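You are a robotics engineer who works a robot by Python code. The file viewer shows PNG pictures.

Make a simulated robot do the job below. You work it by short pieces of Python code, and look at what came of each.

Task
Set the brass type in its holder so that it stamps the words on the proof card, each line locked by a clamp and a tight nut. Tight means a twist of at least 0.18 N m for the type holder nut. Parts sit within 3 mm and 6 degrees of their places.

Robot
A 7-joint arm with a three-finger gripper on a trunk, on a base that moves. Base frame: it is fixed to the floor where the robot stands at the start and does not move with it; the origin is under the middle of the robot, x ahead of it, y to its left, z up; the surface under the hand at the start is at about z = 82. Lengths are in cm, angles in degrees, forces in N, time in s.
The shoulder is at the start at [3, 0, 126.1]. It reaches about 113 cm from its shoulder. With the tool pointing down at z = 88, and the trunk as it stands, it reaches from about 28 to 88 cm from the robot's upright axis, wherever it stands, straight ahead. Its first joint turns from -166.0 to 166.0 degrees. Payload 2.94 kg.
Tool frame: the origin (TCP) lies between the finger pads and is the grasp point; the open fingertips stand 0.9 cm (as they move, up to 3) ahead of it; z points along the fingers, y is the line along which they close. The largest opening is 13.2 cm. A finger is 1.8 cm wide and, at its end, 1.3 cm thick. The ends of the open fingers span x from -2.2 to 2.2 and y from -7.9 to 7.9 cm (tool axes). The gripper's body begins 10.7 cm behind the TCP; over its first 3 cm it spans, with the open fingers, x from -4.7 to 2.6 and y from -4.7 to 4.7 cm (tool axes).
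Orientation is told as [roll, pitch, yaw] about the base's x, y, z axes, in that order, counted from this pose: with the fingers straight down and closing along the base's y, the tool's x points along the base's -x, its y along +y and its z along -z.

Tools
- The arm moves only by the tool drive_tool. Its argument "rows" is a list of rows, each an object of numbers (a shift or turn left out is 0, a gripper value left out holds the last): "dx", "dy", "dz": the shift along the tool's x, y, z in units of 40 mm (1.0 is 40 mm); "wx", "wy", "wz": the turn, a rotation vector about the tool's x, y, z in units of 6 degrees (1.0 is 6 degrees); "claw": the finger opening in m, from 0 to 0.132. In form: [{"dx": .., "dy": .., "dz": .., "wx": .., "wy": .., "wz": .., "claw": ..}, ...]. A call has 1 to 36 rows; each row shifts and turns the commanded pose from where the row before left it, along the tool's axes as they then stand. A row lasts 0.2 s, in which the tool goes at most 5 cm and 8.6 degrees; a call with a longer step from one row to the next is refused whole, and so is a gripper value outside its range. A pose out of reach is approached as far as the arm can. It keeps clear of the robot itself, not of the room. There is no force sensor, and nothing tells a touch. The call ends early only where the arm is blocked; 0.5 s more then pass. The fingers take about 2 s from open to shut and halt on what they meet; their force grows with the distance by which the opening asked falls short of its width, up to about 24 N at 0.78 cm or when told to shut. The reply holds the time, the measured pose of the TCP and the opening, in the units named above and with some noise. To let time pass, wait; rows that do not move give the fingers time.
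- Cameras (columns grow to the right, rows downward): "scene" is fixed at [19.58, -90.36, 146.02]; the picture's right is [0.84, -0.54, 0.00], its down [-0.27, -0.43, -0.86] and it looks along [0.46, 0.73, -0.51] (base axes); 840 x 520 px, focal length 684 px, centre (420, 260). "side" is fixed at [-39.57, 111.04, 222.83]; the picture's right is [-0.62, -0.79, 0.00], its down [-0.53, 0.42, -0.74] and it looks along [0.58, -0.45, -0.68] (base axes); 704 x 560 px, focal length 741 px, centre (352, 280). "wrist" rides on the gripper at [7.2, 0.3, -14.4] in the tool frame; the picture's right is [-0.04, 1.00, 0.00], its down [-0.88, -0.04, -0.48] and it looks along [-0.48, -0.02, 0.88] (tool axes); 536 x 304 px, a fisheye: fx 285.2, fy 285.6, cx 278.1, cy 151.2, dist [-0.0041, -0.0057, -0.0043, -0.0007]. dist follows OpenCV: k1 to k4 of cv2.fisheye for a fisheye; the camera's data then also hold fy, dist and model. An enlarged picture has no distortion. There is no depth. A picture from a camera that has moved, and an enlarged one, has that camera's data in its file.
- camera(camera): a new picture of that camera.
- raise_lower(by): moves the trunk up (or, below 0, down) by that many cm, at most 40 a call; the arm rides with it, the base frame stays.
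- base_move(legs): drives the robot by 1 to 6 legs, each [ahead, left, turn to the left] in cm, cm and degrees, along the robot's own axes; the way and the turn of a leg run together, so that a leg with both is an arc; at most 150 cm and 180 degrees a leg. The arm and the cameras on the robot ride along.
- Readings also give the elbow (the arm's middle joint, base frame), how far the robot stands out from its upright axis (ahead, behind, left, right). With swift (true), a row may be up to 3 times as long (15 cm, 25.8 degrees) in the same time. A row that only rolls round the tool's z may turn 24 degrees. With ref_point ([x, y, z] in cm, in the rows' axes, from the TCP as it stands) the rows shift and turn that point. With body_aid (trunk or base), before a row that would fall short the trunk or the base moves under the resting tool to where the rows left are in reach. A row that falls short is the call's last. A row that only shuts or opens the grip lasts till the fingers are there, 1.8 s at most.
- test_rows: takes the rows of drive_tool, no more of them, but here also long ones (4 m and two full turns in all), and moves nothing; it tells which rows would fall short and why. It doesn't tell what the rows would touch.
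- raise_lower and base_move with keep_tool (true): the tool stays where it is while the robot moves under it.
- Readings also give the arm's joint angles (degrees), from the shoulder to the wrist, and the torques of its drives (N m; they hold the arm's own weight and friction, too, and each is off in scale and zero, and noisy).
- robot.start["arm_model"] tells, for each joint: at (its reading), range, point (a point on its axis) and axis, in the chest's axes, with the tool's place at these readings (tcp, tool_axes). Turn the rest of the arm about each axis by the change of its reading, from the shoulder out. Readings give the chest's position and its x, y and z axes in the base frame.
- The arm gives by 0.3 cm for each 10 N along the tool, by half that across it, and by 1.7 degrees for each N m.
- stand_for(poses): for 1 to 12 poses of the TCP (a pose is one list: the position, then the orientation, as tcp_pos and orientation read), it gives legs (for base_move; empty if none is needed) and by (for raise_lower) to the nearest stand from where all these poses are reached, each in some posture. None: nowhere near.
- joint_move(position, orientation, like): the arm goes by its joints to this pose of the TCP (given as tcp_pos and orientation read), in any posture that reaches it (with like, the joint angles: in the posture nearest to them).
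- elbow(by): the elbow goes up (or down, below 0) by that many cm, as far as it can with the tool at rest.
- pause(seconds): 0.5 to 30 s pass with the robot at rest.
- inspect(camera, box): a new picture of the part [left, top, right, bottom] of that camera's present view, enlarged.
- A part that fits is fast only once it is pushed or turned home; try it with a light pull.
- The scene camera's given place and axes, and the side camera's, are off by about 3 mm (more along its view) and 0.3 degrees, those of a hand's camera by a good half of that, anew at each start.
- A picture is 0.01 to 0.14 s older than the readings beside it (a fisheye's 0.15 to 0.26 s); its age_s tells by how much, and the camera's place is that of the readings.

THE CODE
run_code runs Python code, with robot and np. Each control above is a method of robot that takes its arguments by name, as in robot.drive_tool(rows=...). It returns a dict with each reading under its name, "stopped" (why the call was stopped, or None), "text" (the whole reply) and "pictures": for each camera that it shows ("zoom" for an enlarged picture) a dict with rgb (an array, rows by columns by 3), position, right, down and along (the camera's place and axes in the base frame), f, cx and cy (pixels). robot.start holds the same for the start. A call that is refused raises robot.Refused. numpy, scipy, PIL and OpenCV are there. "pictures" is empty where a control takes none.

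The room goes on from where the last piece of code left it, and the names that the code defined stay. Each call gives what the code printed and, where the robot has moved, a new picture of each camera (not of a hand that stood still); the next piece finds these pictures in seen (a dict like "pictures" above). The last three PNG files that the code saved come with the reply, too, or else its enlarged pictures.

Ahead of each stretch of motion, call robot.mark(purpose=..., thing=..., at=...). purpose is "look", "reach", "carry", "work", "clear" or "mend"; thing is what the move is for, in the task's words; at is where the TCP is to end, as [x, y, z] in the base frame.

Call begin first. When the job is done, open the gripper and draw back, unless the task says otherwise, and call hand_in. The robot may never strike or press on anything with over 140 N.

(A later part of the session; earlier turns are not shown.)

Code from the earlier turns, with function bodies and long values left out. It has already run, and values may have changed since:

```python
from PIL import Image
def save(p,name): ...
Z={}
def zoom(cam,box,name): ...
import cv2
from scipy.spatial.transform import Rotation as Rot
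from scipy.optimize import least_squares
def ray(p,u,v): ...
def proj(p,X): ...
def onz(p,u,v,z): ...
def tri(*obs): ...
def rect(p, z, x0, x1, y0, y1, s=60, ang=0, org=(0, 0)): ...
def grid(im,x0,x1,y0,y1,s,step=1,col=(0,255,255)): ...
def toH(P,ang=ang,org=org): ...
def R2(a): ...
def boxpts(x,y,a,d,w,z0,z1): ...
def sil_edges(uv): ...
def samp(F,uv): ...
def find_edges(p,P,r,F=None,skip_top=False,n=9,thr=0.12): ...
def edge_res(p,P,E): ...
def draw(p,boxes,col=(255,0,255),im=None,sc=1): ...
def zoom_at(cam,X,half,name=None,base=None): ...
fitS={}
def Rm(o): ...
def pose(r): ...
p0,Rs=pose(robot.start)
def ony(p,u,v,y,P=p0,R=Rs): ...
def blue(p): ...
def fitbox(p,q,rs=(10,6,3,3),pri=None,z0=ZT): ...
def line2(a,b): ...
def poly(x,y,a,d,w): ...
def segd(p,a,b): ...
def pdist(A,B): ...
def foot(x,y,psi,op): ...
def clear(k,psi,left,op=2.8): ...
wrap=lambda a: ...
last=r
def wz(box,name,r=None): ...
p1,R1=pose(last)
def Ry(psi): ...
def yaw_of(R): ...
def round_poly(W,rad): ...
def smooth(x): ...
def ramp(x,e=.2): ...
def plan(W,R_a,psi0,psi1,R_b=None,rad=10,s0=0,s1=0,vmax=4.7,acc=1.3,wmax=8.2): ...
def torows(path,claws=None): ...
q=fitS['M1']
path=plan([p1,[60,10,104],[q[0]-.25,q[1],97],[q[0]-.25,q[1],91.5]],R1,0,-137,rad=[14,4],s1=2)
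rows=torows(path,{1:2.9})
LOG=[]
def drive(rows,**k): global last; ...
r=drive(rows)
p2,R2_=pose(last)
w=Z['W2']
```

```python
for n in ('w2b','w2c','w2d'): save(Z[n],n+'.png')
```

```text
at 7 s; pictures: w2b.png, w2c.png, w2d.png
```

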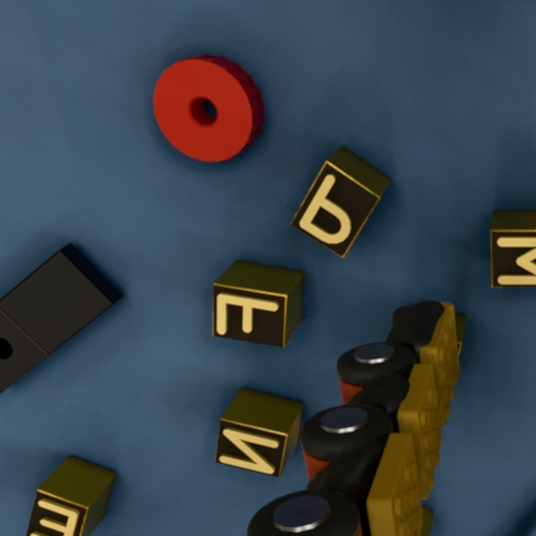

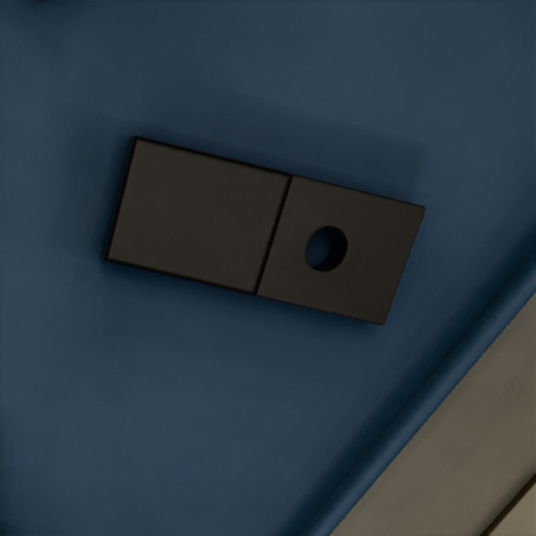

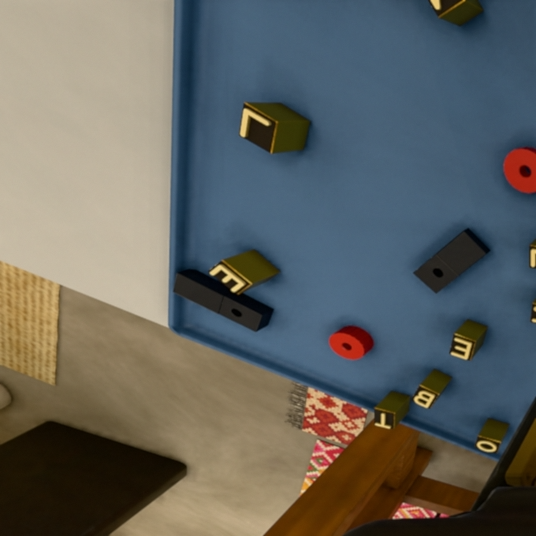

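```python
from scipy.spatial.transform import Rotation as Rot
def camR(w):
    M=np.stack([w['right'],w['down'],w['along']],1); u,_,vt=np.linalg.svd(M); return u@vt
Z['W1']=dict(position=np.array([51.39,-11.72,122.94]),right=R1@np.array([-0.0431,0.9991,0.0022]),along=R1@np.array([-0.4748,-0.0225,0.8798])); Z['W1']['down']=np.cross(Z['W1']['along'],Z['W1']['right'])
samples=[(Z['W0'],p0,Rs),(Z['W1'],p1,R1),(Z['W2'],p2,R2_)]
MM=Rot.from_matrix([R.T@camR(w) for w,p,R in samples]).mean().as_matrix(); mm=np.array([7.21,.28,-14.35])
def tool_of(w): R=camR(w)@MM.T; return np.array(w['position'])-R@mm,R
TP={0:tool_of(Z['W0']),1:tool_of(Z['W1']),2:tool_of(Z['W2'])}; OPEN={0:13.2,1:13.2,2:2.92}
for n in Z:
    if n in('wt','wf1','wf2','wf3','wf4','W0'): Z[n]['tool']=TP[0]
    if n in('w1h','w1t'): Z[n]['tool']=TP[1]
    if n in('w2a','w2b','w2c','w2d','W2'): Z[n]['tool']=TP[2]
def kind(p): return 'wrist' if 'tool' in p else ('scene' if p['position'][1]<0 else 'side')
def corr(p,C):
    if isinstance(p,str): p=Z[p]
    k=kind(p); c=C[k]; Rd=Rot.from_rotvec(np.radians(c[3:])).as_matrix(); t=c[:3]
    if k=='wrist': R=p['tool'][1]; Rd=R@Rd@R.T; t=R@t
    o=dict(p); o['position']=p['position']+t
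    for a in('right','down','along'): o[a]=Rd@p[a]
    return o
PO={'nut1':[('s1',255,408),('c1',365,283),('w1t',178,452),('w2b',203,111),('w2d',525,171)],
'nut2':[('s2',293,339),('c2',323,212),('wt',260,171),('w1t',378,121),('w2d',347.5,346.5)],
'nut3':[('s2',540,108),('c2',599,409),('wt',92,210),('wf2',62,35),('w1t',86,195)],
'hA':[('s2',175,153),('c2',676,163),('wt',203,274),('wf2',214,124),('w1t',251,314),('w2d',438,272)],
'hB':[('s2',189,467),('c2',184,144),('wt',349,140),('w1t',531,64),('w2d',237,313)],
'hC':[('s1',269.5,133.5),('w2c',326,248)],
'st1':[('h1',439,51),('hs',163,245)],'st3':[('h1',210,181),('hs',297,322),('w1h',401,224)],'st2':[('h3',559,226),('hs',452,142),('w1h',111,327)],
'pnl':[('h1',62,256),('hs',312,408),('w1h',445,145)],'pfl':[('h1',449,37),('hs',81,277)],'pfr':[('h3',808,215),('hs',357,104),('w1h',188,412)],'pnr':[('h3',413,517),('hs',584,228),('w1h',35,188)]}
# pins: (stand, finger centre x, side y, face sign, level, picture,u,v)
PIN=[(0,0,-1,1,0,'wf1',286,182),(0,0,-1,1,1,'wf1',212,247),(0,0,-1,1,2,'wf1',104,344),(0,1,1,1,0,'wf2',142,149),(0,1,1,1,1,'wf2',208,192),(0,1,1,1,2,'wf2',310,261),
(0,0,-1,1,2,'g2',484,149),(0,0,-1,1,1,'g2',492,253),(0,0,-1,1,0,'g2',504,371),(0,1,1,1,1,'g2',200,74),(0,1,1,1,0,'g2',215,172),(0,-1,1,1,1,'g2',301,52),(0,-1,1,1,0,'g2',316,153),(0,1,1,1,2,'g0',333,165),
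(1,1,1,1,2,'wl4',546,405),(1,1,1,1,1,'wl4',554,494),(1,0,-1,1,0,'w1h',527,282),(1,0,-1,1,1,'w1h',420,377),
(2,0,-1,1,0,'w2a',32,323),(2,1,1,1,0,'w2a',456,210),(2,1,1,1,1,'w2a',497,292),(2,0,-1,1,0,'w2b',373,354),(2,0,-1,1,1,'w2b',344,419),(2,0,-1,1,2,'w2b',302,514),
(2,0,-1,-1,0,'g5',215,175),(2,0,-1,-1,1,'g5',207,75),(2,-1,1,-1,0,'g5',404,216),(2,-1,1,-1,1,'g5',402,121),(2,-1,1,-1,2,'g5',397,21)]
# pad tip corners: stand, x, side, picture,u,v
TIP=[(0,2.18,1,'g2',251,295),(0,.42,1,'g2',320,283),(0,-.42,1,'g2',348,274),(0,-2.18,1,'g2',416,263),(2,2.18,1,'g6',257,186),(2,-2.18,1,'g6',411,201),(2,-.88,-1,'g5',272,279),(2,.88,-1,'g5',299,246),(2,2.18,1,'w2a',342,160),(2,.88,-1,'w2a',149,251)]
class Par:
    def __init__(s): s.d={};s.x=[];s.pri=[];s.sig=[]
    def add(s,n,v,sig=1e3):
        v=np.atleast_1d(np.array(v,float)); s.d[n]=slice(len(s.x),len(s.x)+len(v)); s.x+=list(v); s.pri+=list(v); s.sig+=list(np.broadcast_to(sig,v.shape))
    def get(s,x): return {n:x[i] for n,i in s.d.items()}
def mkpar():
    A=Par(); A.add('scene',np.zeros(6),[.35]*3+[.3]*3);A.add('side',np.zeros(6),[.35]*3+[.3]*3);A.add('wrist',np.zeros(6),[.2]*3+[.18]*3)
    for k,v in PO.items(): A.add(k,tri(*v)[0])
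    A.add('pin',[1.1,1.0,2.9,5.7,8.4,1.3],[.3,.3,1,1,1,.03]);A.add('tipz',[.9,2.9],[.04,.5]);return A
def ptres(V):
    r=[]
    for k,v in PO.items():
        for n,u,vv in v: r+=list((proj(corr(n,V),V[k])[0]-[u,vv])/1.2)
    a,b,c0,c1,c2,fx=V['pin']
    for s,f,sy,sx,l,n,u,vv in PIN:
        X=np.array([f*fx+sx*a,sy*(OPEN[s]/2+b),V['tipz'][int(s==2)]-(c0,c1,c2)[l]]); r+=list((proj(corr(n,V),TP[s][0]+TP[s][1]@X)[0]-[u,vv])/1.5)
    for s,x,sy,n,u,vv in TIP:
        X=np.array([x,sy*OPEN[s]/2,V['tipz'][int(s==2)]]); r+=list((proj(corr(n,V),TP[s][0]+TP[s][1]@X)[0]-[u,vv])/3)
    return np.array(r)
A=mkpar()
s=least_squares(lambda x:np.r_[ptres(A.get(x)),(x-A.pri)/A.sig],A.x,loss='soft_l1'); V=A.get(s.x)
for k,v in V.items(): print(k,v)
r=ptres(V); n0=2*sum(len(v) for v in PO.values()); print(r[:n0].round(1)); print(r[n0:n0+2*len(PIN)].round(1)); print(r[n0+2*len(PIN):].round(1))
print(TP[0][0],TP[1][0],TP[2][0])
```

```text
scene [-0.16 -0.22 -0.31  0.3  -0.07 -0.29]
side [-0.15 -0.01  0.07 -0.01  0.01  0.17]
wrist [ 0.21  0.23  0.02 -0.01  0.1  -0.2 ]
nut1 [66.4  25.27 83.28]
nut2 [45.97 29.16 83.29]
nut3 [49.03 13.08 83.29]
hA [56.49 26.49 83.21]
hB [43.63 36.42 83.21]
hC [78.07 15.23 83.13]
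st1 [ 75.21 -41.76  84.93]
st3 [ 67.82 -42.23  84.92]
st2 [ 72.57 -57.83  84.87]
pnl [ 65.06 -40.59  82.77]
pfl [ 77.81 -39.72  82.68]
pfr [ 79.06 -59.26  82.69]
pnr [ 66.37 -60.1   82.7 ]
pin [1.03 1.34 2.89 5.5  8.16 1.32]
tipz [0.9  3.04]
[-0.4 -0.2 -0.7  0.1  1.1 -0.2  0.7 -0.   0.2 -0.   0.3 -0.2  0.5  0.9  0.3  1.4  0.9 -0.6 -0.3 -0.5  0.5  1.1  0.3 -0.1 -0.8  1.7 -0.7  1.8  2.
 -0.7 -0.3 -0.1 -0.4  0.3 -2.   1.9 -1.8  1.3  0.9 -0.6 -0.4  0.   0.1 -0.1 -0.3 -0.1 -2.2  2.1 -0.1 -0.6 -0.6 -0.6  0.3 -0.  -0.  -0.1  0.1 -0.1
  0.1  0.2  0.3 -0.3  0.4  0.5  0.1 -0.2  0.  -0.1  0.5  0.1  0.3  0.1 -0.4  0.3 -0.2 -0.1 -0.2  0.8 -0.3  0.4 -0.4 -1.5 -0.2  0.2 -0.9  0.4 -1.
  0.8 -0.1  0.1  0.2 -0.3  0.2  0.1]
[-1.5 -0.2  1.1  0.1  2.2  1.7  2.2 -0.6 -0.   0.4 -2.2  1.2 -1.7 -1.7  1.6  5.2  1.8 -0.7 -0.5 -0.6 -0.6  0.5 -0.1  1.7 -1.2  0.2 -1.2  0.5  0.7
  0.5  0.2 -0.9  0.7 -3.  -0.6  1.4 -2.6 -0.3  2.9 -0.1 -0.6 -0.5 -1.3 -0.7 -0.1 -0.1  1.9 -0.2  0.3 -2.6  0.2  0.4  2.6  0.4 -0.2 -0.8 -1.1 -1.2]
[ 1.   0.1  0.1 -0.6  1.3  0.2  0.2 -0.7  0.  -0.1 -0.8  0.3  1.2 -0.5  0.4  0.7 -0.7 -0.3 -0.  -0.3]
[ 49.38  -2.99 108.63] [ 58.54 -12.01 108.56] [68.72 16.31 91.64]
at 7 s; pictures: none, as the robot has not moved
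```

```python
def cls(k): return 'dc' if k[0]=='c' else 'db' if k[0]=='b' else 'dt'
def pbox(V,k,g=0):
    d=V[cls(k)]; q=V['q'+k]; z0=V['z0'][0]; return boxpts(q[0],q[1],q[2],d[0]+2*g,d[1]+2*g,z0-g,z0+d[2]+g)
def mkpar2(V0):
    A=mkpar()
    for k,q in fitS.items(): A.add('q'+k,q[:3]+[.3,.15,0])
    A.add('dt',[2,1.6,2.05]);A.add('db',[2,.8,1.9]);A.add('dc',[5.2,2,.9]);A.add('z0',82.3);A.add('bias',[0,0,0],1)
    x=np.array(A.x)
    for k,v in V0.items(): x[A.d[k]]=v
    return A,x
A,x=mkpar2(V); V=A.get(x)
for k in fitS:   # carry the side-only fits into the corrected frame
    u,v=proj('sd_'+k,[*fitS[k][:2],83.3])[0]; V['q'+k][:2]=onz(corr('sd_'+k,V),u,v,83.3)[:2]
EOBS=[('sd_'+k,k) for k in fitS]+[('sc_'+k,k) for k in fitS if k not in('A1','cC','b1')]+[('w2a','M1'),('w2b','P'),('w2b','F'),('w2b','N1'),('w2c','cC'),('w2d','L'),('w2d','E1'),('w2d','cA')]+[('w1t',k) for k in('O','B','E1','E2','L','N2','N1','F','E3','P','A1','cA')]+[('wf2',k) for k in('E1','L','cA','cC')]
for n,k in EOBS: blue(Z[n])
KI={'scene':0,'side':1,'wrist':2}
def lev(V):
    f=lambda ks:np.diff([V[k][2] for k in ks])/.015
    return np.r_[f(['nut1','nut2','nut3']),f(['hA','hB','hC']),f(['st1','st2','st3']),f(['pnl','pfl','pfr','pnr']),(V['hA'][2]-V['z0']-V['dc'][2])/.02]
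for rr in (7,3):
    EE=[(n,k,find_edges(corr(n,V),pbox(V,k),rr,skip_top=(n[:2]=='sc' and cls(k)=='dt'),n=6,thr=.06)) for n,k in EOBS]
    def res(x):
        V=A.get(x); r=[ptres(V),lev(V),(x-A.pri)/A.sig]
        for n,k,E in EE: r.append((edge_res(corr(n,V),pbox(V,k),E)+V['bias'][KI[kind(Z[n])]])/1.0)
        return np.concatenate(r)
    s=least_squares(res,x,loss='cauchy',max_nfev=12); x=s.x; V=A.get(x)
for k,v in V.items(): print(k,v)
print([(n,k,len(E),round(float(np.median(np.abs(edge_res(corr(n,V),pbox(V,k),E)))),1)) for n,k,E in EE if E])
B=[pbox(V,k) for k in fitS]
Image.fromarray(np.hstack([draw(corr('w2a',V),B),draw(corr('w2b',V),B),draw(corr('w2c',V),B)])).save('a.png')
```

```text
scene [-0.04 -0.35 -0.39  0.35 -0.09 -0.2 ]
side [-0.52 -0.05  0.19  0.01 -0.05  0.22]
wrist [ 0.26  0.18  0.02 -0.07  0.03 -0.26]
nut1 [66.4  25.29 83.31]
nut2 [45.93 29.14 83.31]
nut3 [49.02 13.06 83.31]
hA [56.47 26.48 83.25]
hB [43.59 36.41 83.25]
hC [78.05 15.29 83.23]
st1 [ 75.24 -41.79  84.94]
st3 [ 67.85 -42.26  84.94]
st2 [ 72.59 -57.87  84.94]
pnl [ 65.13 -40.6   82.76]
pfl [ 77.81 -39.77  82.76]
pfr [ 79.07 -59.3   82.76]
pnr [ 66.4  -60.14  82.76]
pin [1.05 1.35 2.89 5.49 8.13 1.32]
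tipz [0.9  3.02]
qB [46.26 22.33  3.1 ]
qO [ 44.48  15.87 -73.42]
qT [  41.69   23.92 -161.48]
qE1 [52.81 22.25 15.07]
qE2 [47.97 36.51 70.2 ]
qE3 [  64.85   16.65 -154.7 ]
qN1 [ 59.2   19.04 -65.73]
qN2 [58.62 13.34  8.12]
qN3 [71.34 32.39 64.48]
qF [ 62.86  21.34 119.99]
qM1 [ 69.17  16.55 -49.39]
qM2 [72.61 38.5  -1.46]
qA1 [ 68.95  39.17 -91.17]
qA2 [ 76.13  28.66 160.1 ]
qP [ 66.86  21.21 186.18]
qR [ 78.42  22.55 186.56]
qL [  59.15   37.27 -175.26]
qb1 [80.12 34.29 56.24]
qb2 [72.93 23.98 -8.94]
qcA [ 57.61  26.16 -14.44]
qcB [43.58 37.56 90.33]
qcC [ 77.48  16.3  118.97]
dt [2.   1.6  2.09]
db [2.03 0.83 1.94]
dc [5.35 2.01 0.94]
z0 [82.31]
bias [-0.39 -0.49 -0.45]
[('sd_B', 'B', 36, 0.5), ('sd_O', 'O', 36, 0.5), ('sd_T', 'T', 36, 0.4), ('sd_E1', 'E1', 36, 0.6), ('sd_E2', 'E2', 36, 0.4), ('sd_E3', 'E3', 36, 0.5), ('sd_N1', 'N1', 36, 0.5), ('sd_N2', 'N2', 36, 0.5), ('sd_N3', 'N3', 32, 0.5), ('sd_F', 'F', 36, 0.5), ('sd_M1', 'M1', 31, 0.4), ('sd_M2', 'M2', 36, 0.5), ('sd_A1', 'A1', 35, 0.5), ('sd_A2', 'A2', 35, 0.4), ('sd_P', 'P', 36, 0.5), ('sd_R', 'R', 36, 0.5), ('sd_L', 'L', 36, 0.5), ('sd_b1', 'b1', 36, 0.3), ('sd_b2', 'b2', 36, 0.5), ('sd_cA', 'cA', 36, 0.5), ('sd_cB', 'cB', 32, 0.7), ('sd_cC', 'cC', 36, 0.8), ('sc_B', 'B', 24, 0.4), ('sc_O', 'O', 24, 0.4), ('sc_T', 'T', 24, 0.3), ('sc_E1', 'E1', 24, 0.5), ('sc_E2', 'E2', 23, 0.3), ('sc_E3', 'E3', 24, 0.4), ('sc_N1', 'N1', 24, 0.5), ('sc_N2', 'N2', 24, 0.4), ('sc_N3', 'N3', 24, 0.5), ('sc_F', 'F', 24, 0.4), ('sc_M1', 'M1', 24, 0.4), ('sc_M2', 'M2', 23, 0.3), ('sc_A2', 'A2', 20, 0.6), ('sc_P', 'P', 18, 0.5), ('sc_R', 'R', 24, 0.4), ('sc_L', 'L', 24, 0.3), ('sc_b2', 'b2', 36, 0.5), ('sc_cA', 'cA', 34, 0.2), ('sc_cB', 'cB', 29, 0.5), ('w2a', 'M1', 36, 0.5), ('w2b', 'P', 36, 0.3), ('w2b', 'F', 35, 0.5), ('w2b', 'N1',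 35, 0.4), ('w2c', 'cC', 30, 0.5), ('w2d', 'L', 36, 0.6), ('w2d', 'E1', 36, 0.6), ('w2d', 'cA', 36, 0.5), ('w1t', 'O', 36, 0.5), ('w1t', 'B', 36, 0.5), ('w1t', 'E1', 36, 0.4), ('w1t', 'E2', 36, 0.8), ('w1t', 'L', 33, 0.7), ('w1t', 'N2', 36, 0.5), ('w1t', 'N1', 36, 0.4), ('w1t', 'F', 36, 0.4), ('w1t', 'E3', 36, 0.5), ('w1t', 'P', 36, 0.4), ('w1t', 'A1', 36, 0.6), ('w1t', 'cA', 36, 0.4), ('wf2', 'E1', 24, 1.6), ('wf2', 'L', 18, 1.3), ('wf2', 'cA', 32, 2.2), ('wf2', 'cC', 36, 2.0)]
at 7 s; pictures: a.png
```

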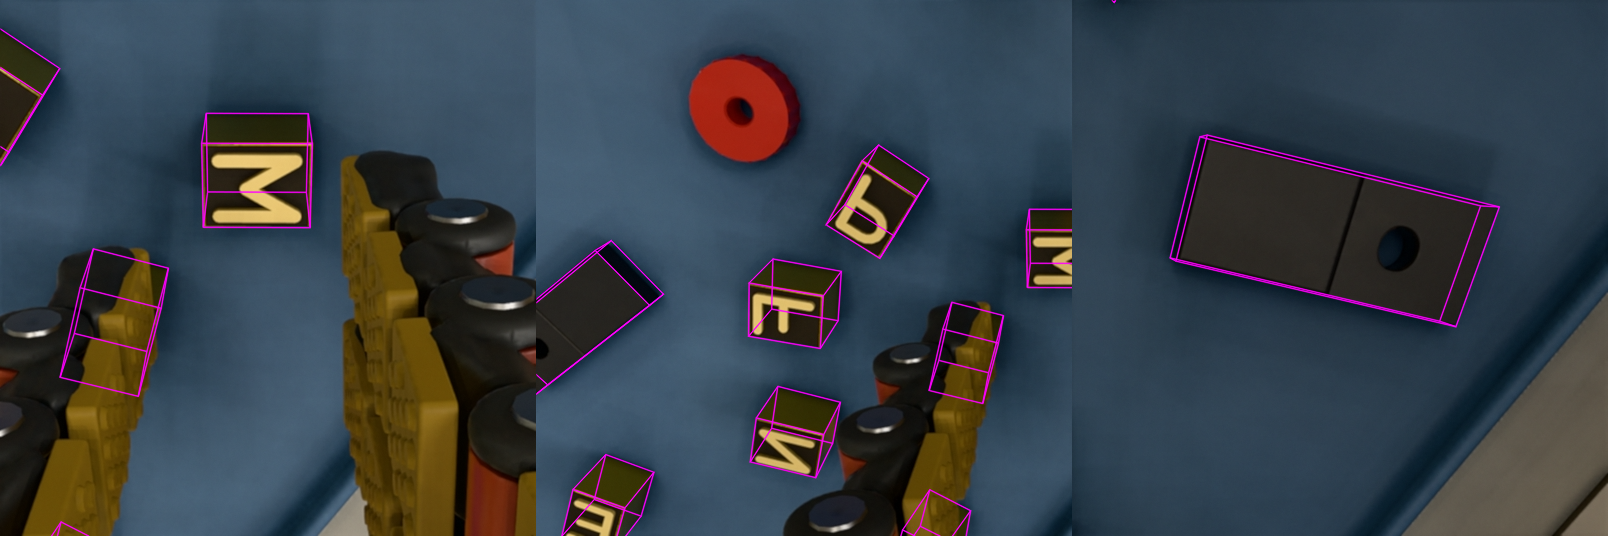

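```python
CAL={k:V[k].copy() for k in('scene','side','wrist')}; PC={k:V['q'+k].copy() for k in fitS}; DIM={'dt':[2,1.6,2.1],'db':[2,.8,1.92],'dc':[5.3,2,.93]}; ZT=82.31
def cur():
    w=robot.camera(camera='wrist')['pictures']['wrist']; t=tool_of(w); w['tool']=t; Z['W']=w; return t
def near(psi,ref): return ref+wrap(psi-ref)
PSI=[-137.]
def state():
    p,R=cur(); PSI[0]=near(yaw_of(R),PSI[0]); return p,R,PSI[0]
def show(tag=''):
    p,R,ps=state(); print(tag,'pose',p,'yaw %.2f'%ps,'tilt',np.degrees(R[:2,2])); return p,R,ps
def line(p,R,ps,target,psi1,lat=.6,vmax=2.0,acc=.9,Rb=None):
    """straight move; the sideways part and the turn are done within the first part (lat) of the way"""
    target=np.array(target,float); L=np.linalg.norm(target-p); Rb=Ry(psi1) if Rb is None else Rb
    rv=Rot.from_matrix(R.T@Rb).as_rotvec()
    N=max(2,int(np.ceil(max(1.5*L/vmax,np.sqrt(6*L/acc/2),np.degrees(np.linalg.norm(rv))*1.5/7/lat))))
    out=[]
    for i in range(N+1):
        f=float(smooth(i/N)); g=float(min(1,f/lat)); P=p+(target-p)*[g,g,f]
        out.append((P,R@Rot.from_rotvec(rv*g).as_matrix()))
    return out
p,R,ps=show()
q=PC['M1']; tgt=[q[0],q[1],86.6]
rows=torows(line(p,R,ps,tgt,near(q[2]-90,ps)))
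robot.mark(purpose='reach',thing='brass type M',at=tgt)
drive(rows); p,R,ps=show('target %s'%np.array(tgt))
def wzoom(X,half,name):
    w=Z['W']; u,v=proj(corr(w,CAL),X)[0]; l=min(max(u-half,0),536-2*half); t=min(max(v-half,0),304-2*half)
    z=robot.inspect(camera='wrist',box=[int(l),int(t),int(l+2*half),int(t+2*half)])['pictures']['zoom']; z['tool']=w['tool']; Z[name]=z; return z
def kbox(k,q=None,z0=None):
    q=PC[k] if q is None else q; d=DIM[cls(k)]; z0=ZT if z0 is None else z0; return boxpts(q[0],q[1],q[2],d[0],d[1],z0,z0+d[2])
z=wzoom(p+R@[0,0,3],50,'t'); Image.fromarray(draw(corr(z,CAL),[kbox('M1')],sc=2)).save('a.png')
```

```text
pose [68.72 16.31 91.64] yaw -136.94 tilt [-0.01  0.05]
t 8.6 tcp [69.33, 16.5, 87.49] [0.9, 0.0, -139.1] w 2.94 stop None | J [-24.3, 40.2, 28.6, 79.1, -1.7, 31.6, 164.9] | T [-1.88, -19.35, -19.56, -4.21, 0.99, -0.84, 0.08]
target [69.17 16.55 86.6 ] pose [69.41 16.35 87.51] yaw -139.11 tilt [ 0.69 -0.87]
at 9 s; pictures: scene, wrist, side, a.png
```

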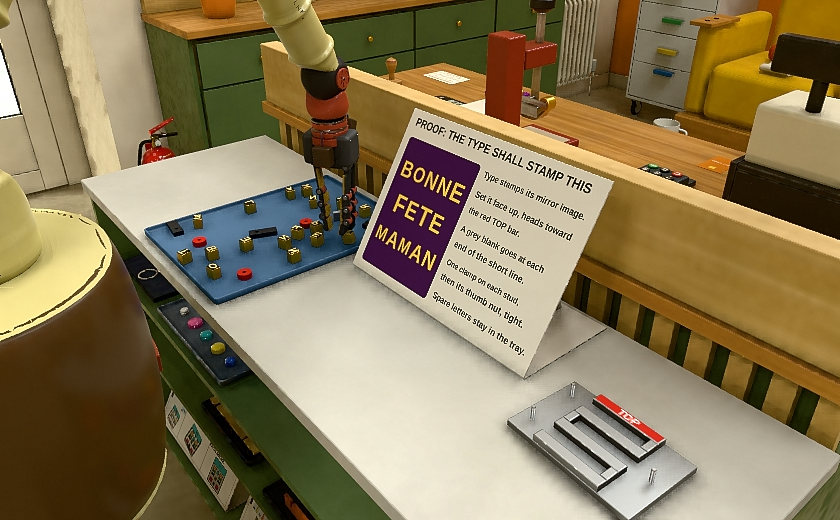

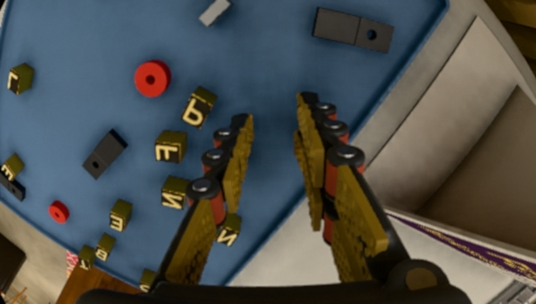

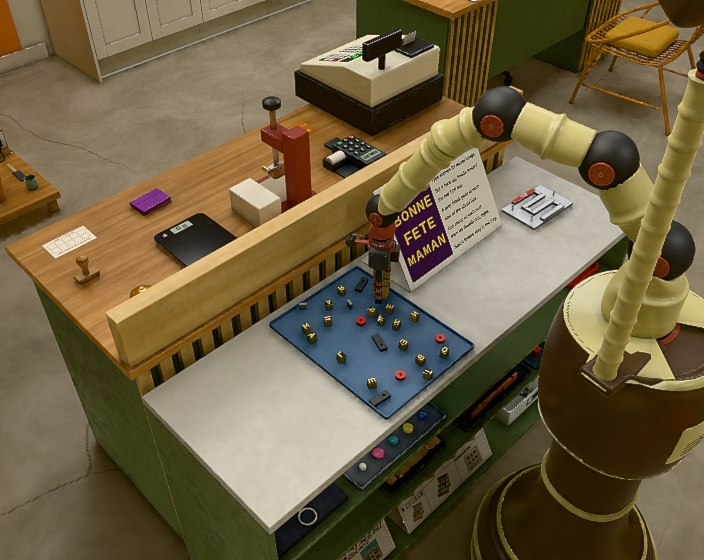

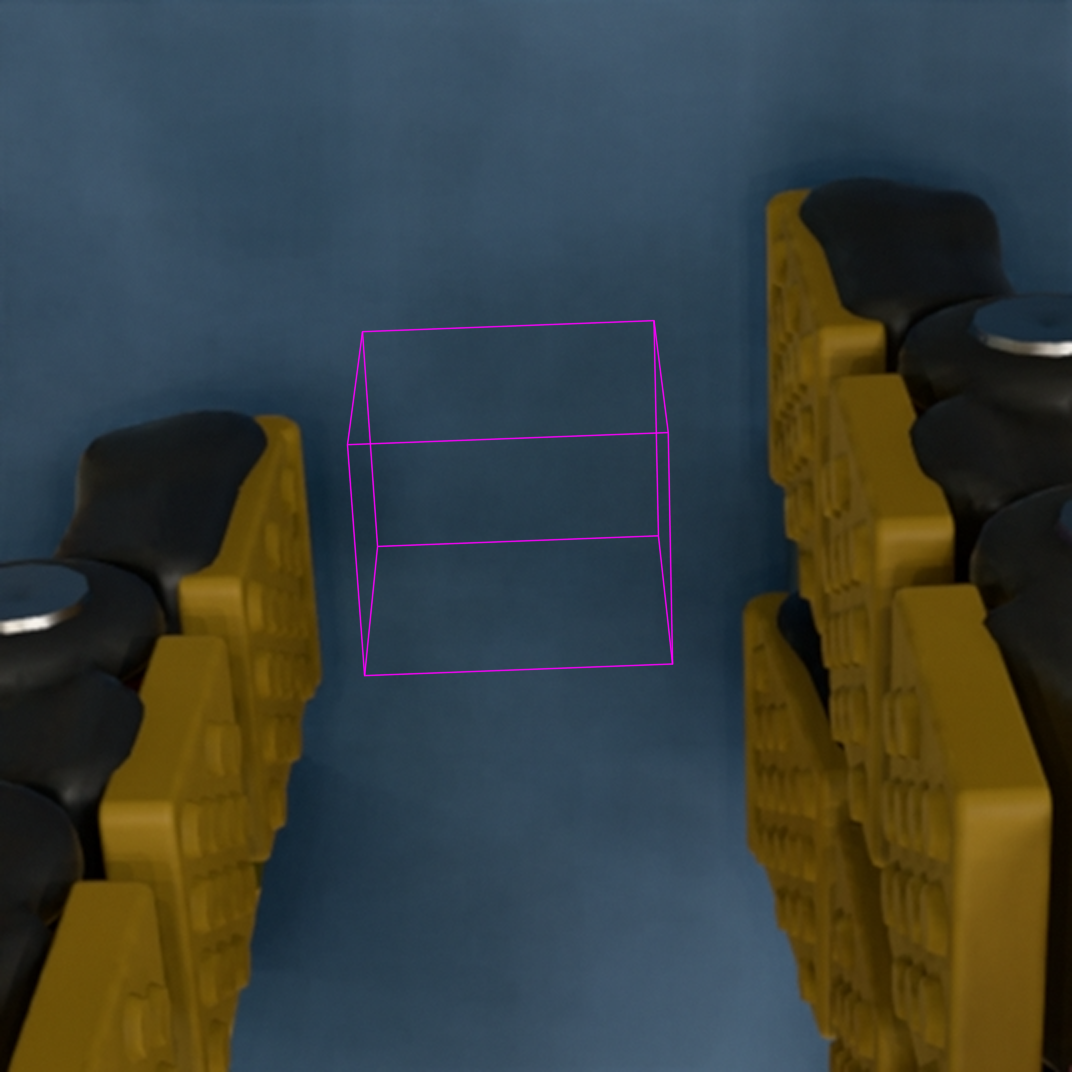

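```python
print(rows)
zoom('scene',[290,195,390,257],'g7'); zoom('side',[350,270,420,330],'g8')
z=wzoom(p+R@[-2,2,3],60,'t'); save(z,'t.png')
```

```text
[{'dx': 0.021153600164098424, 'dy': 0.005912049625564521, 'dz': 0.13096426435901928, 'wx': -0.0011343650329112408, 'wy': -0.0007406247882501119, 'wz': 0.07080650619008028}, {'dx': 0.050570430395111735, 'dy': 0.013686364605882934, 'dz': 0.31229713266121417, 'wx': -0.0027050243092498817, 'wy': -0.0017661052642887287, 'wz': 0.16884628399173132}, {'dx': 0.05085015211156676, 'dy': 0.0127181609581635, 'dz': 0.37273384459961983, 'wx': -0.0027050243092498795, 'wy': -0.0017661052642887261, 'wz': 0.16884628399173085}, {'dx': 1.6532705904752771e-18, 'dy': 1.8840539495516767e-17, 'dz': 0.31228551569067486, 'wx': 0.0, 'wy': 0.0, 'wz': 0.0}, {'dx': 6.933070218121984e-19, 'dy': 7.900871401345576e-18, 'dz': 0.13095844206382865, 'wx': 0.0, 'wy': 0.0, 'wz': 0.0}]
at 9 s; pictures: g7.png, g8.png, t.png
```

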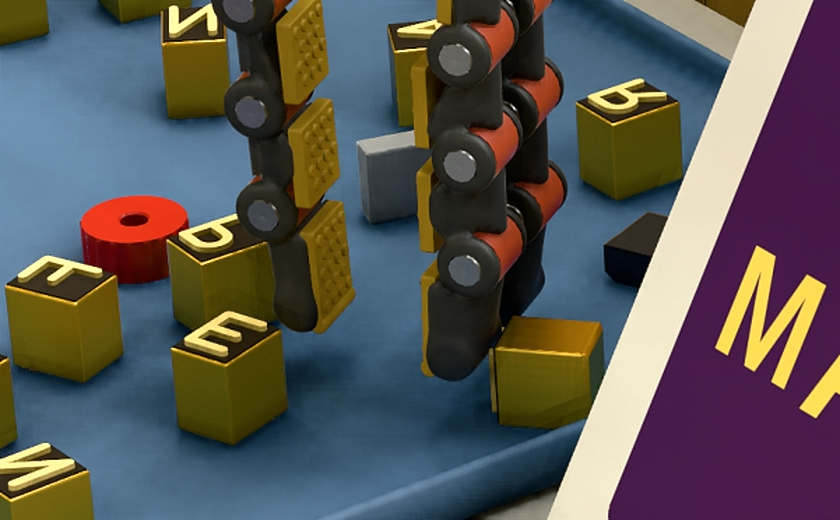

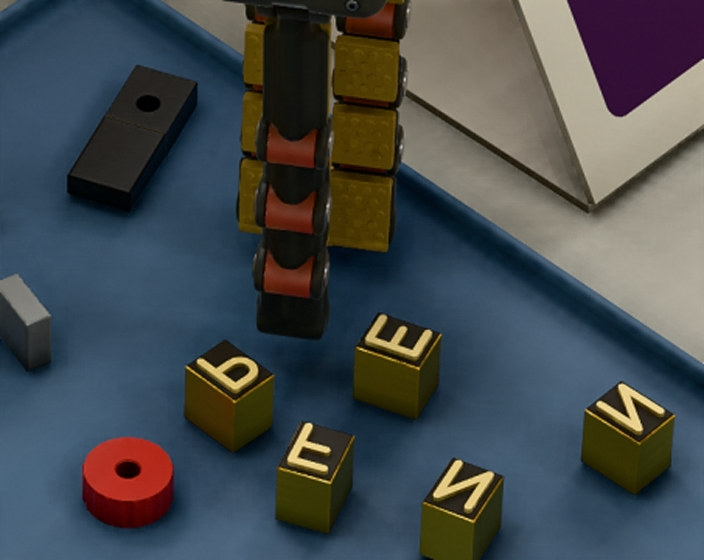

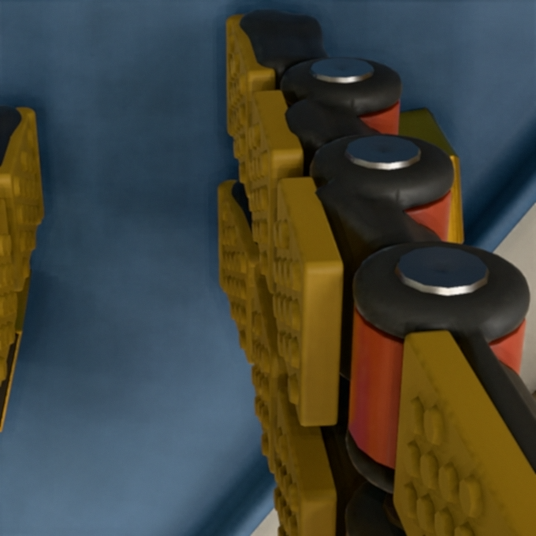

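```python
p,R,ps=state()
robot.mark(purpose='mend',thing='brass type M',at=[69.2,16.5,90.5])
rows=[{'dz':-.15},{'dz':-.3},{'dz':-.35},{'dz':-.2}]
drive(rows); p,R,ps=show()
zoom('scene',[300,195,400,257],'g7'); zoom('side',[350,270,420,330],'g8')
z=wzoom(np.array([71,14,83]),55,'t'); save(z,'t.png')
```

```text
t 10.6 tcp [69.1, 16.61, 90.74] [0.4, 0.1, -139.1] w 2.94 stop None | J [-24.2, 36.5, 28.2, 81.3, -0.6, 33.5, 163.7] | T [0.71, -26.37, -30.16, -7.13, 0.14, -0.18, 0.16]
 pose [69.18 16.48 90.68] yaw -139.00 tilt [ 0.3  -0.27]
at 11 s; pictures: scene, wrist, side, g7.png, g8.png, t.png
```

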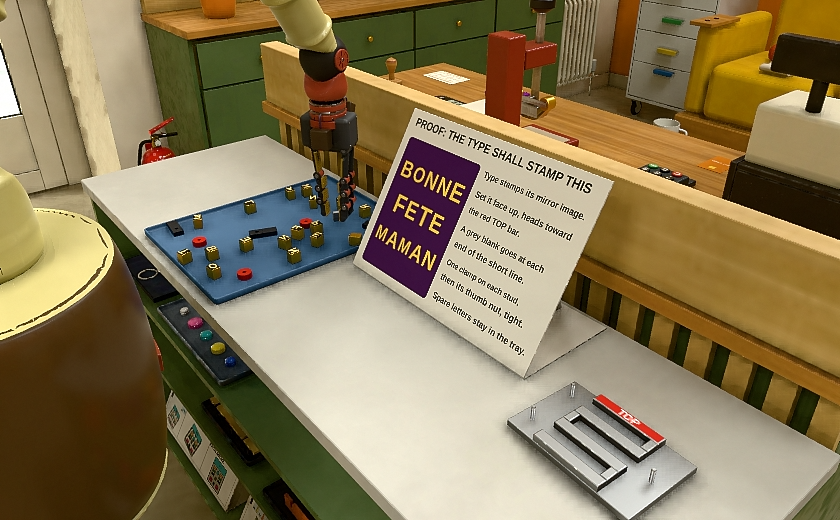

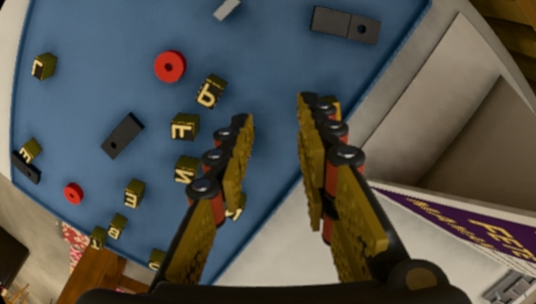

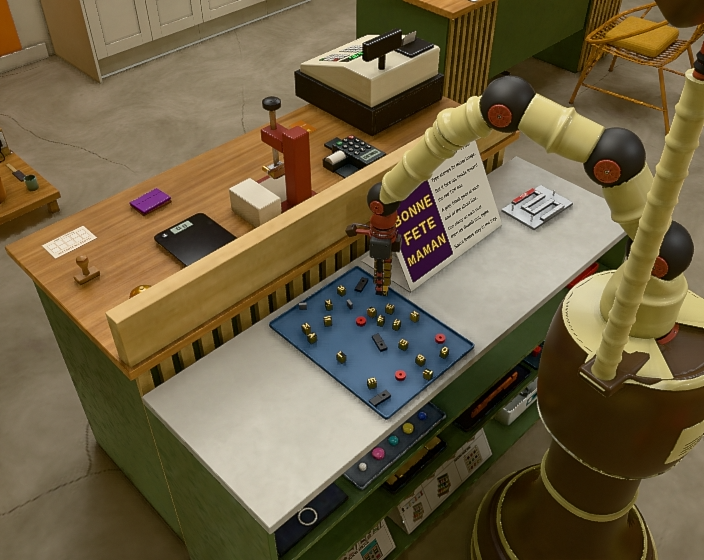

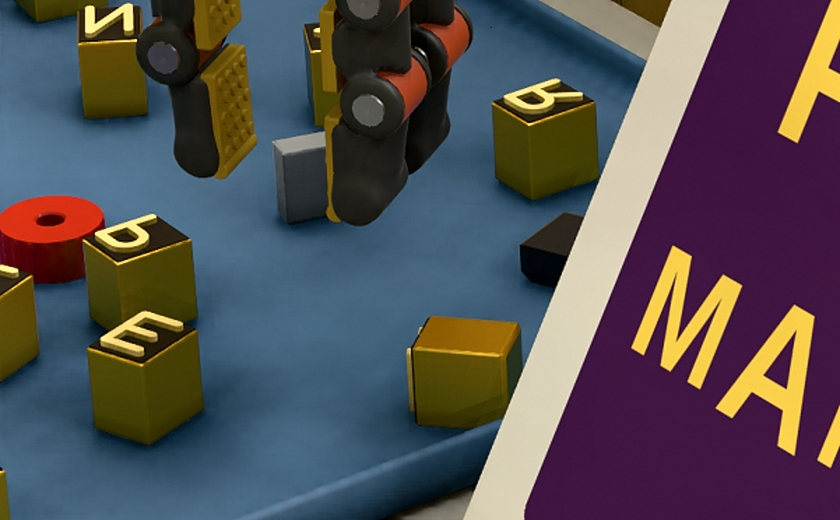

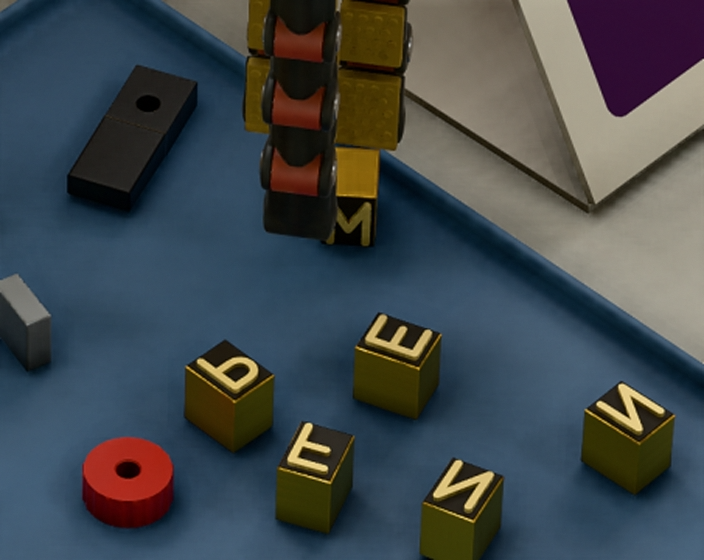

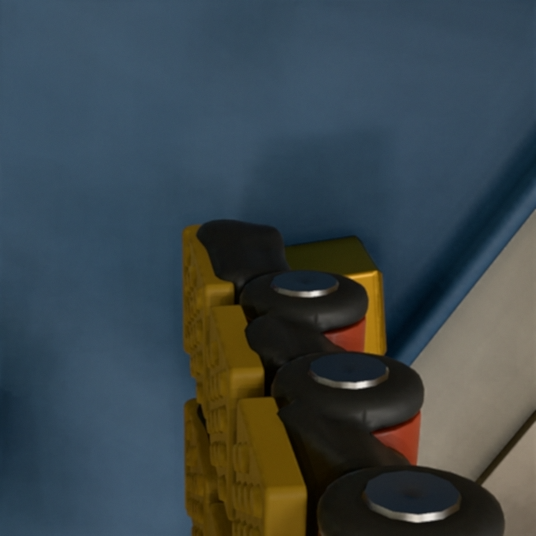

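```python
c7,c8,ct=corr('g7',CAL),corr('g8',CAL),corr('t',CAL)
print(onz(c7,415,348,84.31),onz(c7,429,317,84.31),onz(c7,417,425,82.31),onz(c8,377,200,84.31),onz(c8,374,248,82.31))
def fitq(obs,q,d,z0,rs=(8,4,3),free_z=False):
    q=np.r_[q,0.] if len(q)==3 else np.array(q,float)
    f=lambda q: boxpts(q[0],q[1],q[2],d[0],d[1],z0+q[3],z0+q[3]+d[2])
    for r in rs:
        EE=[(p,find_edges(p,f(q),r,skip_top=sk,thr=.06)) for p,sk in obs]
        s=least_squares(lambda q:np.concatenate([edge_res(p,f(q),E)-.45 for p,E in EE]+[[q[3]/(.3 if free_z else .002)]]),q,loss='cauchy',f_scale=.7);q=s.x
    return q,[len(E) for p,E in EE],round(float(np.median(np.abs(s.fun))),2)
a=onz(c7,415,348,84.31)[:2];b=onz(c7,429,317,84.31)[:2]; e=(b-a)/np.linalg.norm(b-a); ax=np.array([e[1],-e[0]]); c=(a+b)/2+ax*1.05
print(c,np.degrees(np.arctan2(ax[1],ax[0])))
qL,n,e=fitq([(c7,False),(c8,False),(ct,False)],[*c,-42],[2.1,1.6,2.0],ZT); print(qL,n,e)
Bx=[boxpts(qL[0],qL[1],qL[2],2.1,1.6,ZT,ZT+2)]
Image.fromarray(np.hstack([cv2.resize(draw(c7,Bx)[250:500,350:600],(536,536)),cv2.resize(draw(c8,Bx)[80:330,230:480],(536,536)),draw(ct,Bx)])).save('a.png')
print('rim',[onz(c7,*uv,83.0) for uv in((300,500),(490,428))],[onz(c8,*uv,83.0) for uv in((420,178),(680,358))])
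print('in tool',R.T@(np.array([*qL[:2],83.3])-p))
for k in('P','E3','F','b2','cC'):
    print(k,fitq([(c8,False)],PC[k],DIM[cls(k)],ZT,rs=(4,3))[0][:3]-PC[k])
```

```text
[69.92 13.06 84.31] [70.89 14.22 84.31] [69.88 13.1  82.31] [69.76 13.35 84.31] [69.82 13.33 82.31]
[71.21 12.97] -39.70764746398542
[ 71.24  13.06 -41.87  -0.  ] [39, 25, 0] 0.56
rim [array([65.57, 10.33, 83.  ]), array([70.65, 10.95, 83.  ])] [array([70.74, 10.82, 83.  ]), array([60.37,  9.8 , 83.  ])]
in tool [-0.7   3.88  7.41]
P [-0.01  0.02 -0.65]
E3 [-0.01  0.02  0.24]
F [0.01 0.01 0.43]
b2 [-0.01  0.01  0.38]
cC [-0.01  0.02 -0.16]
at 11 s; pictures: a.png
```

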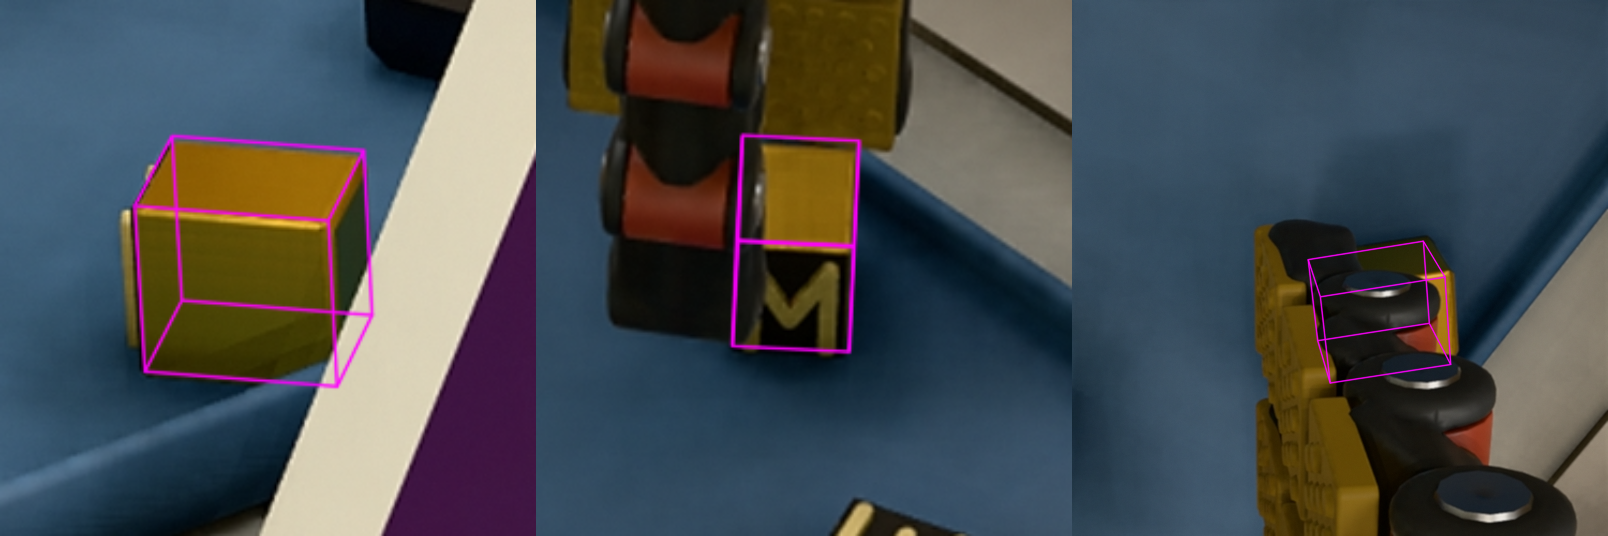

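```python
def Rtilt(psi,t):  # t>0: the hand leans toward its camera side
    return Ry(psi)@Rot.from_rotvec([0,-np.radians(t),0]).as_matrix()
qL[:2]+=[.03,-.03]; aM=-41.5; av=np.r_[R2(aM)@[1,0],0]
Rg=Rtilt(aM,33); print('tool z',Rg[:,2],'a',av,'tool x',Rg[:,0])
tipg=np.array([qL[0],qL[1],ZT+1.55])-.1*av; pg=tipg-3.0*Rg[:,2]; ph=pg-3*Rg[:,2]
p,R,ps=state()
path=plan([p,ph],R,ps,aM,R_b=Rg,wmax=7.5); rows=torows(path,{1:3.3}); print(len(rows),pg,ph)
print(robot.test_rows(rows=rows)['text'])
print(min(min((P+Rr@[x,y,3.0])[2] for x in(-2.2,2.2) for y in(-2.9,2.9)) for P,Rr,_ in path))
```

```text
tool z [ 0.41 -0.36 -0.84] a [ 0.75 -0.66  0.  ] tool x [-0.63  0.56 -0.54]
18 [69.97 14.18 86.38] [68.74 15.27 88.89]
every row is in reach
85.17780582680321
at 11 s; pictures: scene, wrist, side
```

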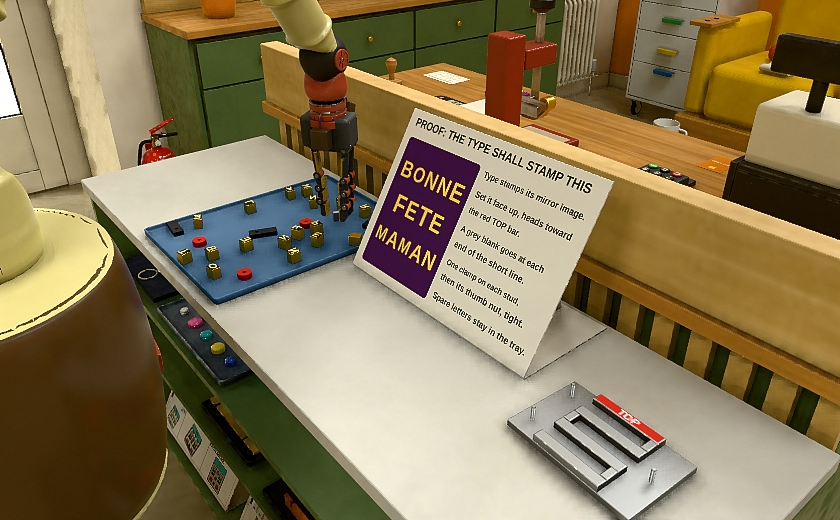

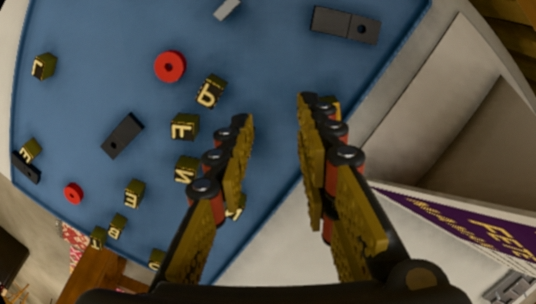

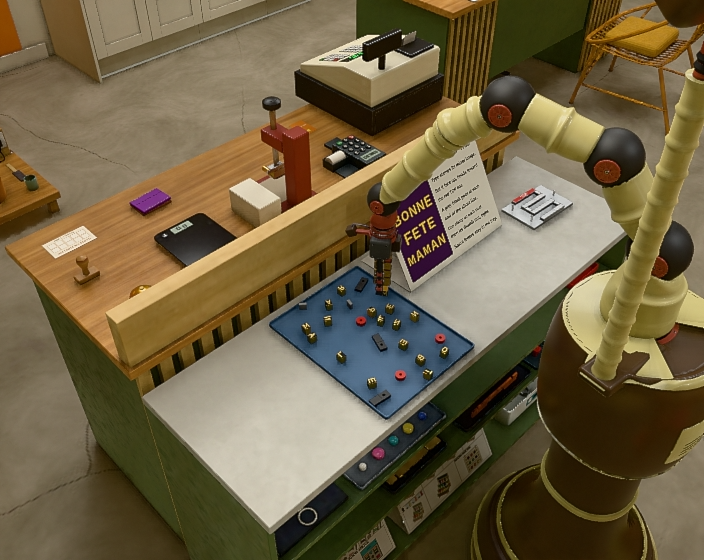

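```python
ph=pg-4*Rg[:,2]
path=plan([p,ph],R,ps,aM,R_b=Rg,wmax=7.5); rows=torows(path,{1:3.3})
robot.mark(purpose='mend',thing='brass type M',at=[float(v) for v in pg])
drive(rows); p,R,ps=show('target %s'%ph); print('rot err',np.degrees(Rot.from_matrix(R.T@Rg).as_rotvec()))
z=wzoom(np.array([*qL[:2],83.3]),50,'t'); ct=corr(z,CAL)
zoom('scene',[300,195,400,257],'g7'); zoom('side',[350,270,420,330],'g8'); c7,c8=corr('g7',CAL),corr('g8',CAL)
Bx=[boxpts(qL[0],qL[1],qL[2],2.1,1.6,ZT,ZT+2)]
Image.fromarray(draw(ct,Bx,sc=2)).save('a.png')
```

```text
t 14.7 tcp [68.17, 15.75, 89.84] [-0.2, -32.8, -41.4] w 3.29 stop None | J [-37.0, 33.9, 36.6, 84.1, -63.5, 36.3, 134.9] | T [1.68, -23.68, -27.45, -5.54, -0.68, 1.0, 0.16]
target [68.34 15.63 89.73] pose [68.26 15.99 89.73] yaw -41.42 tilt [ 23.07 -20.55]
rot err [-0.1  -0.37  0.07]
at 15 s; pictures: scene, wrist, side, g7.png, g8.png, a.png
```

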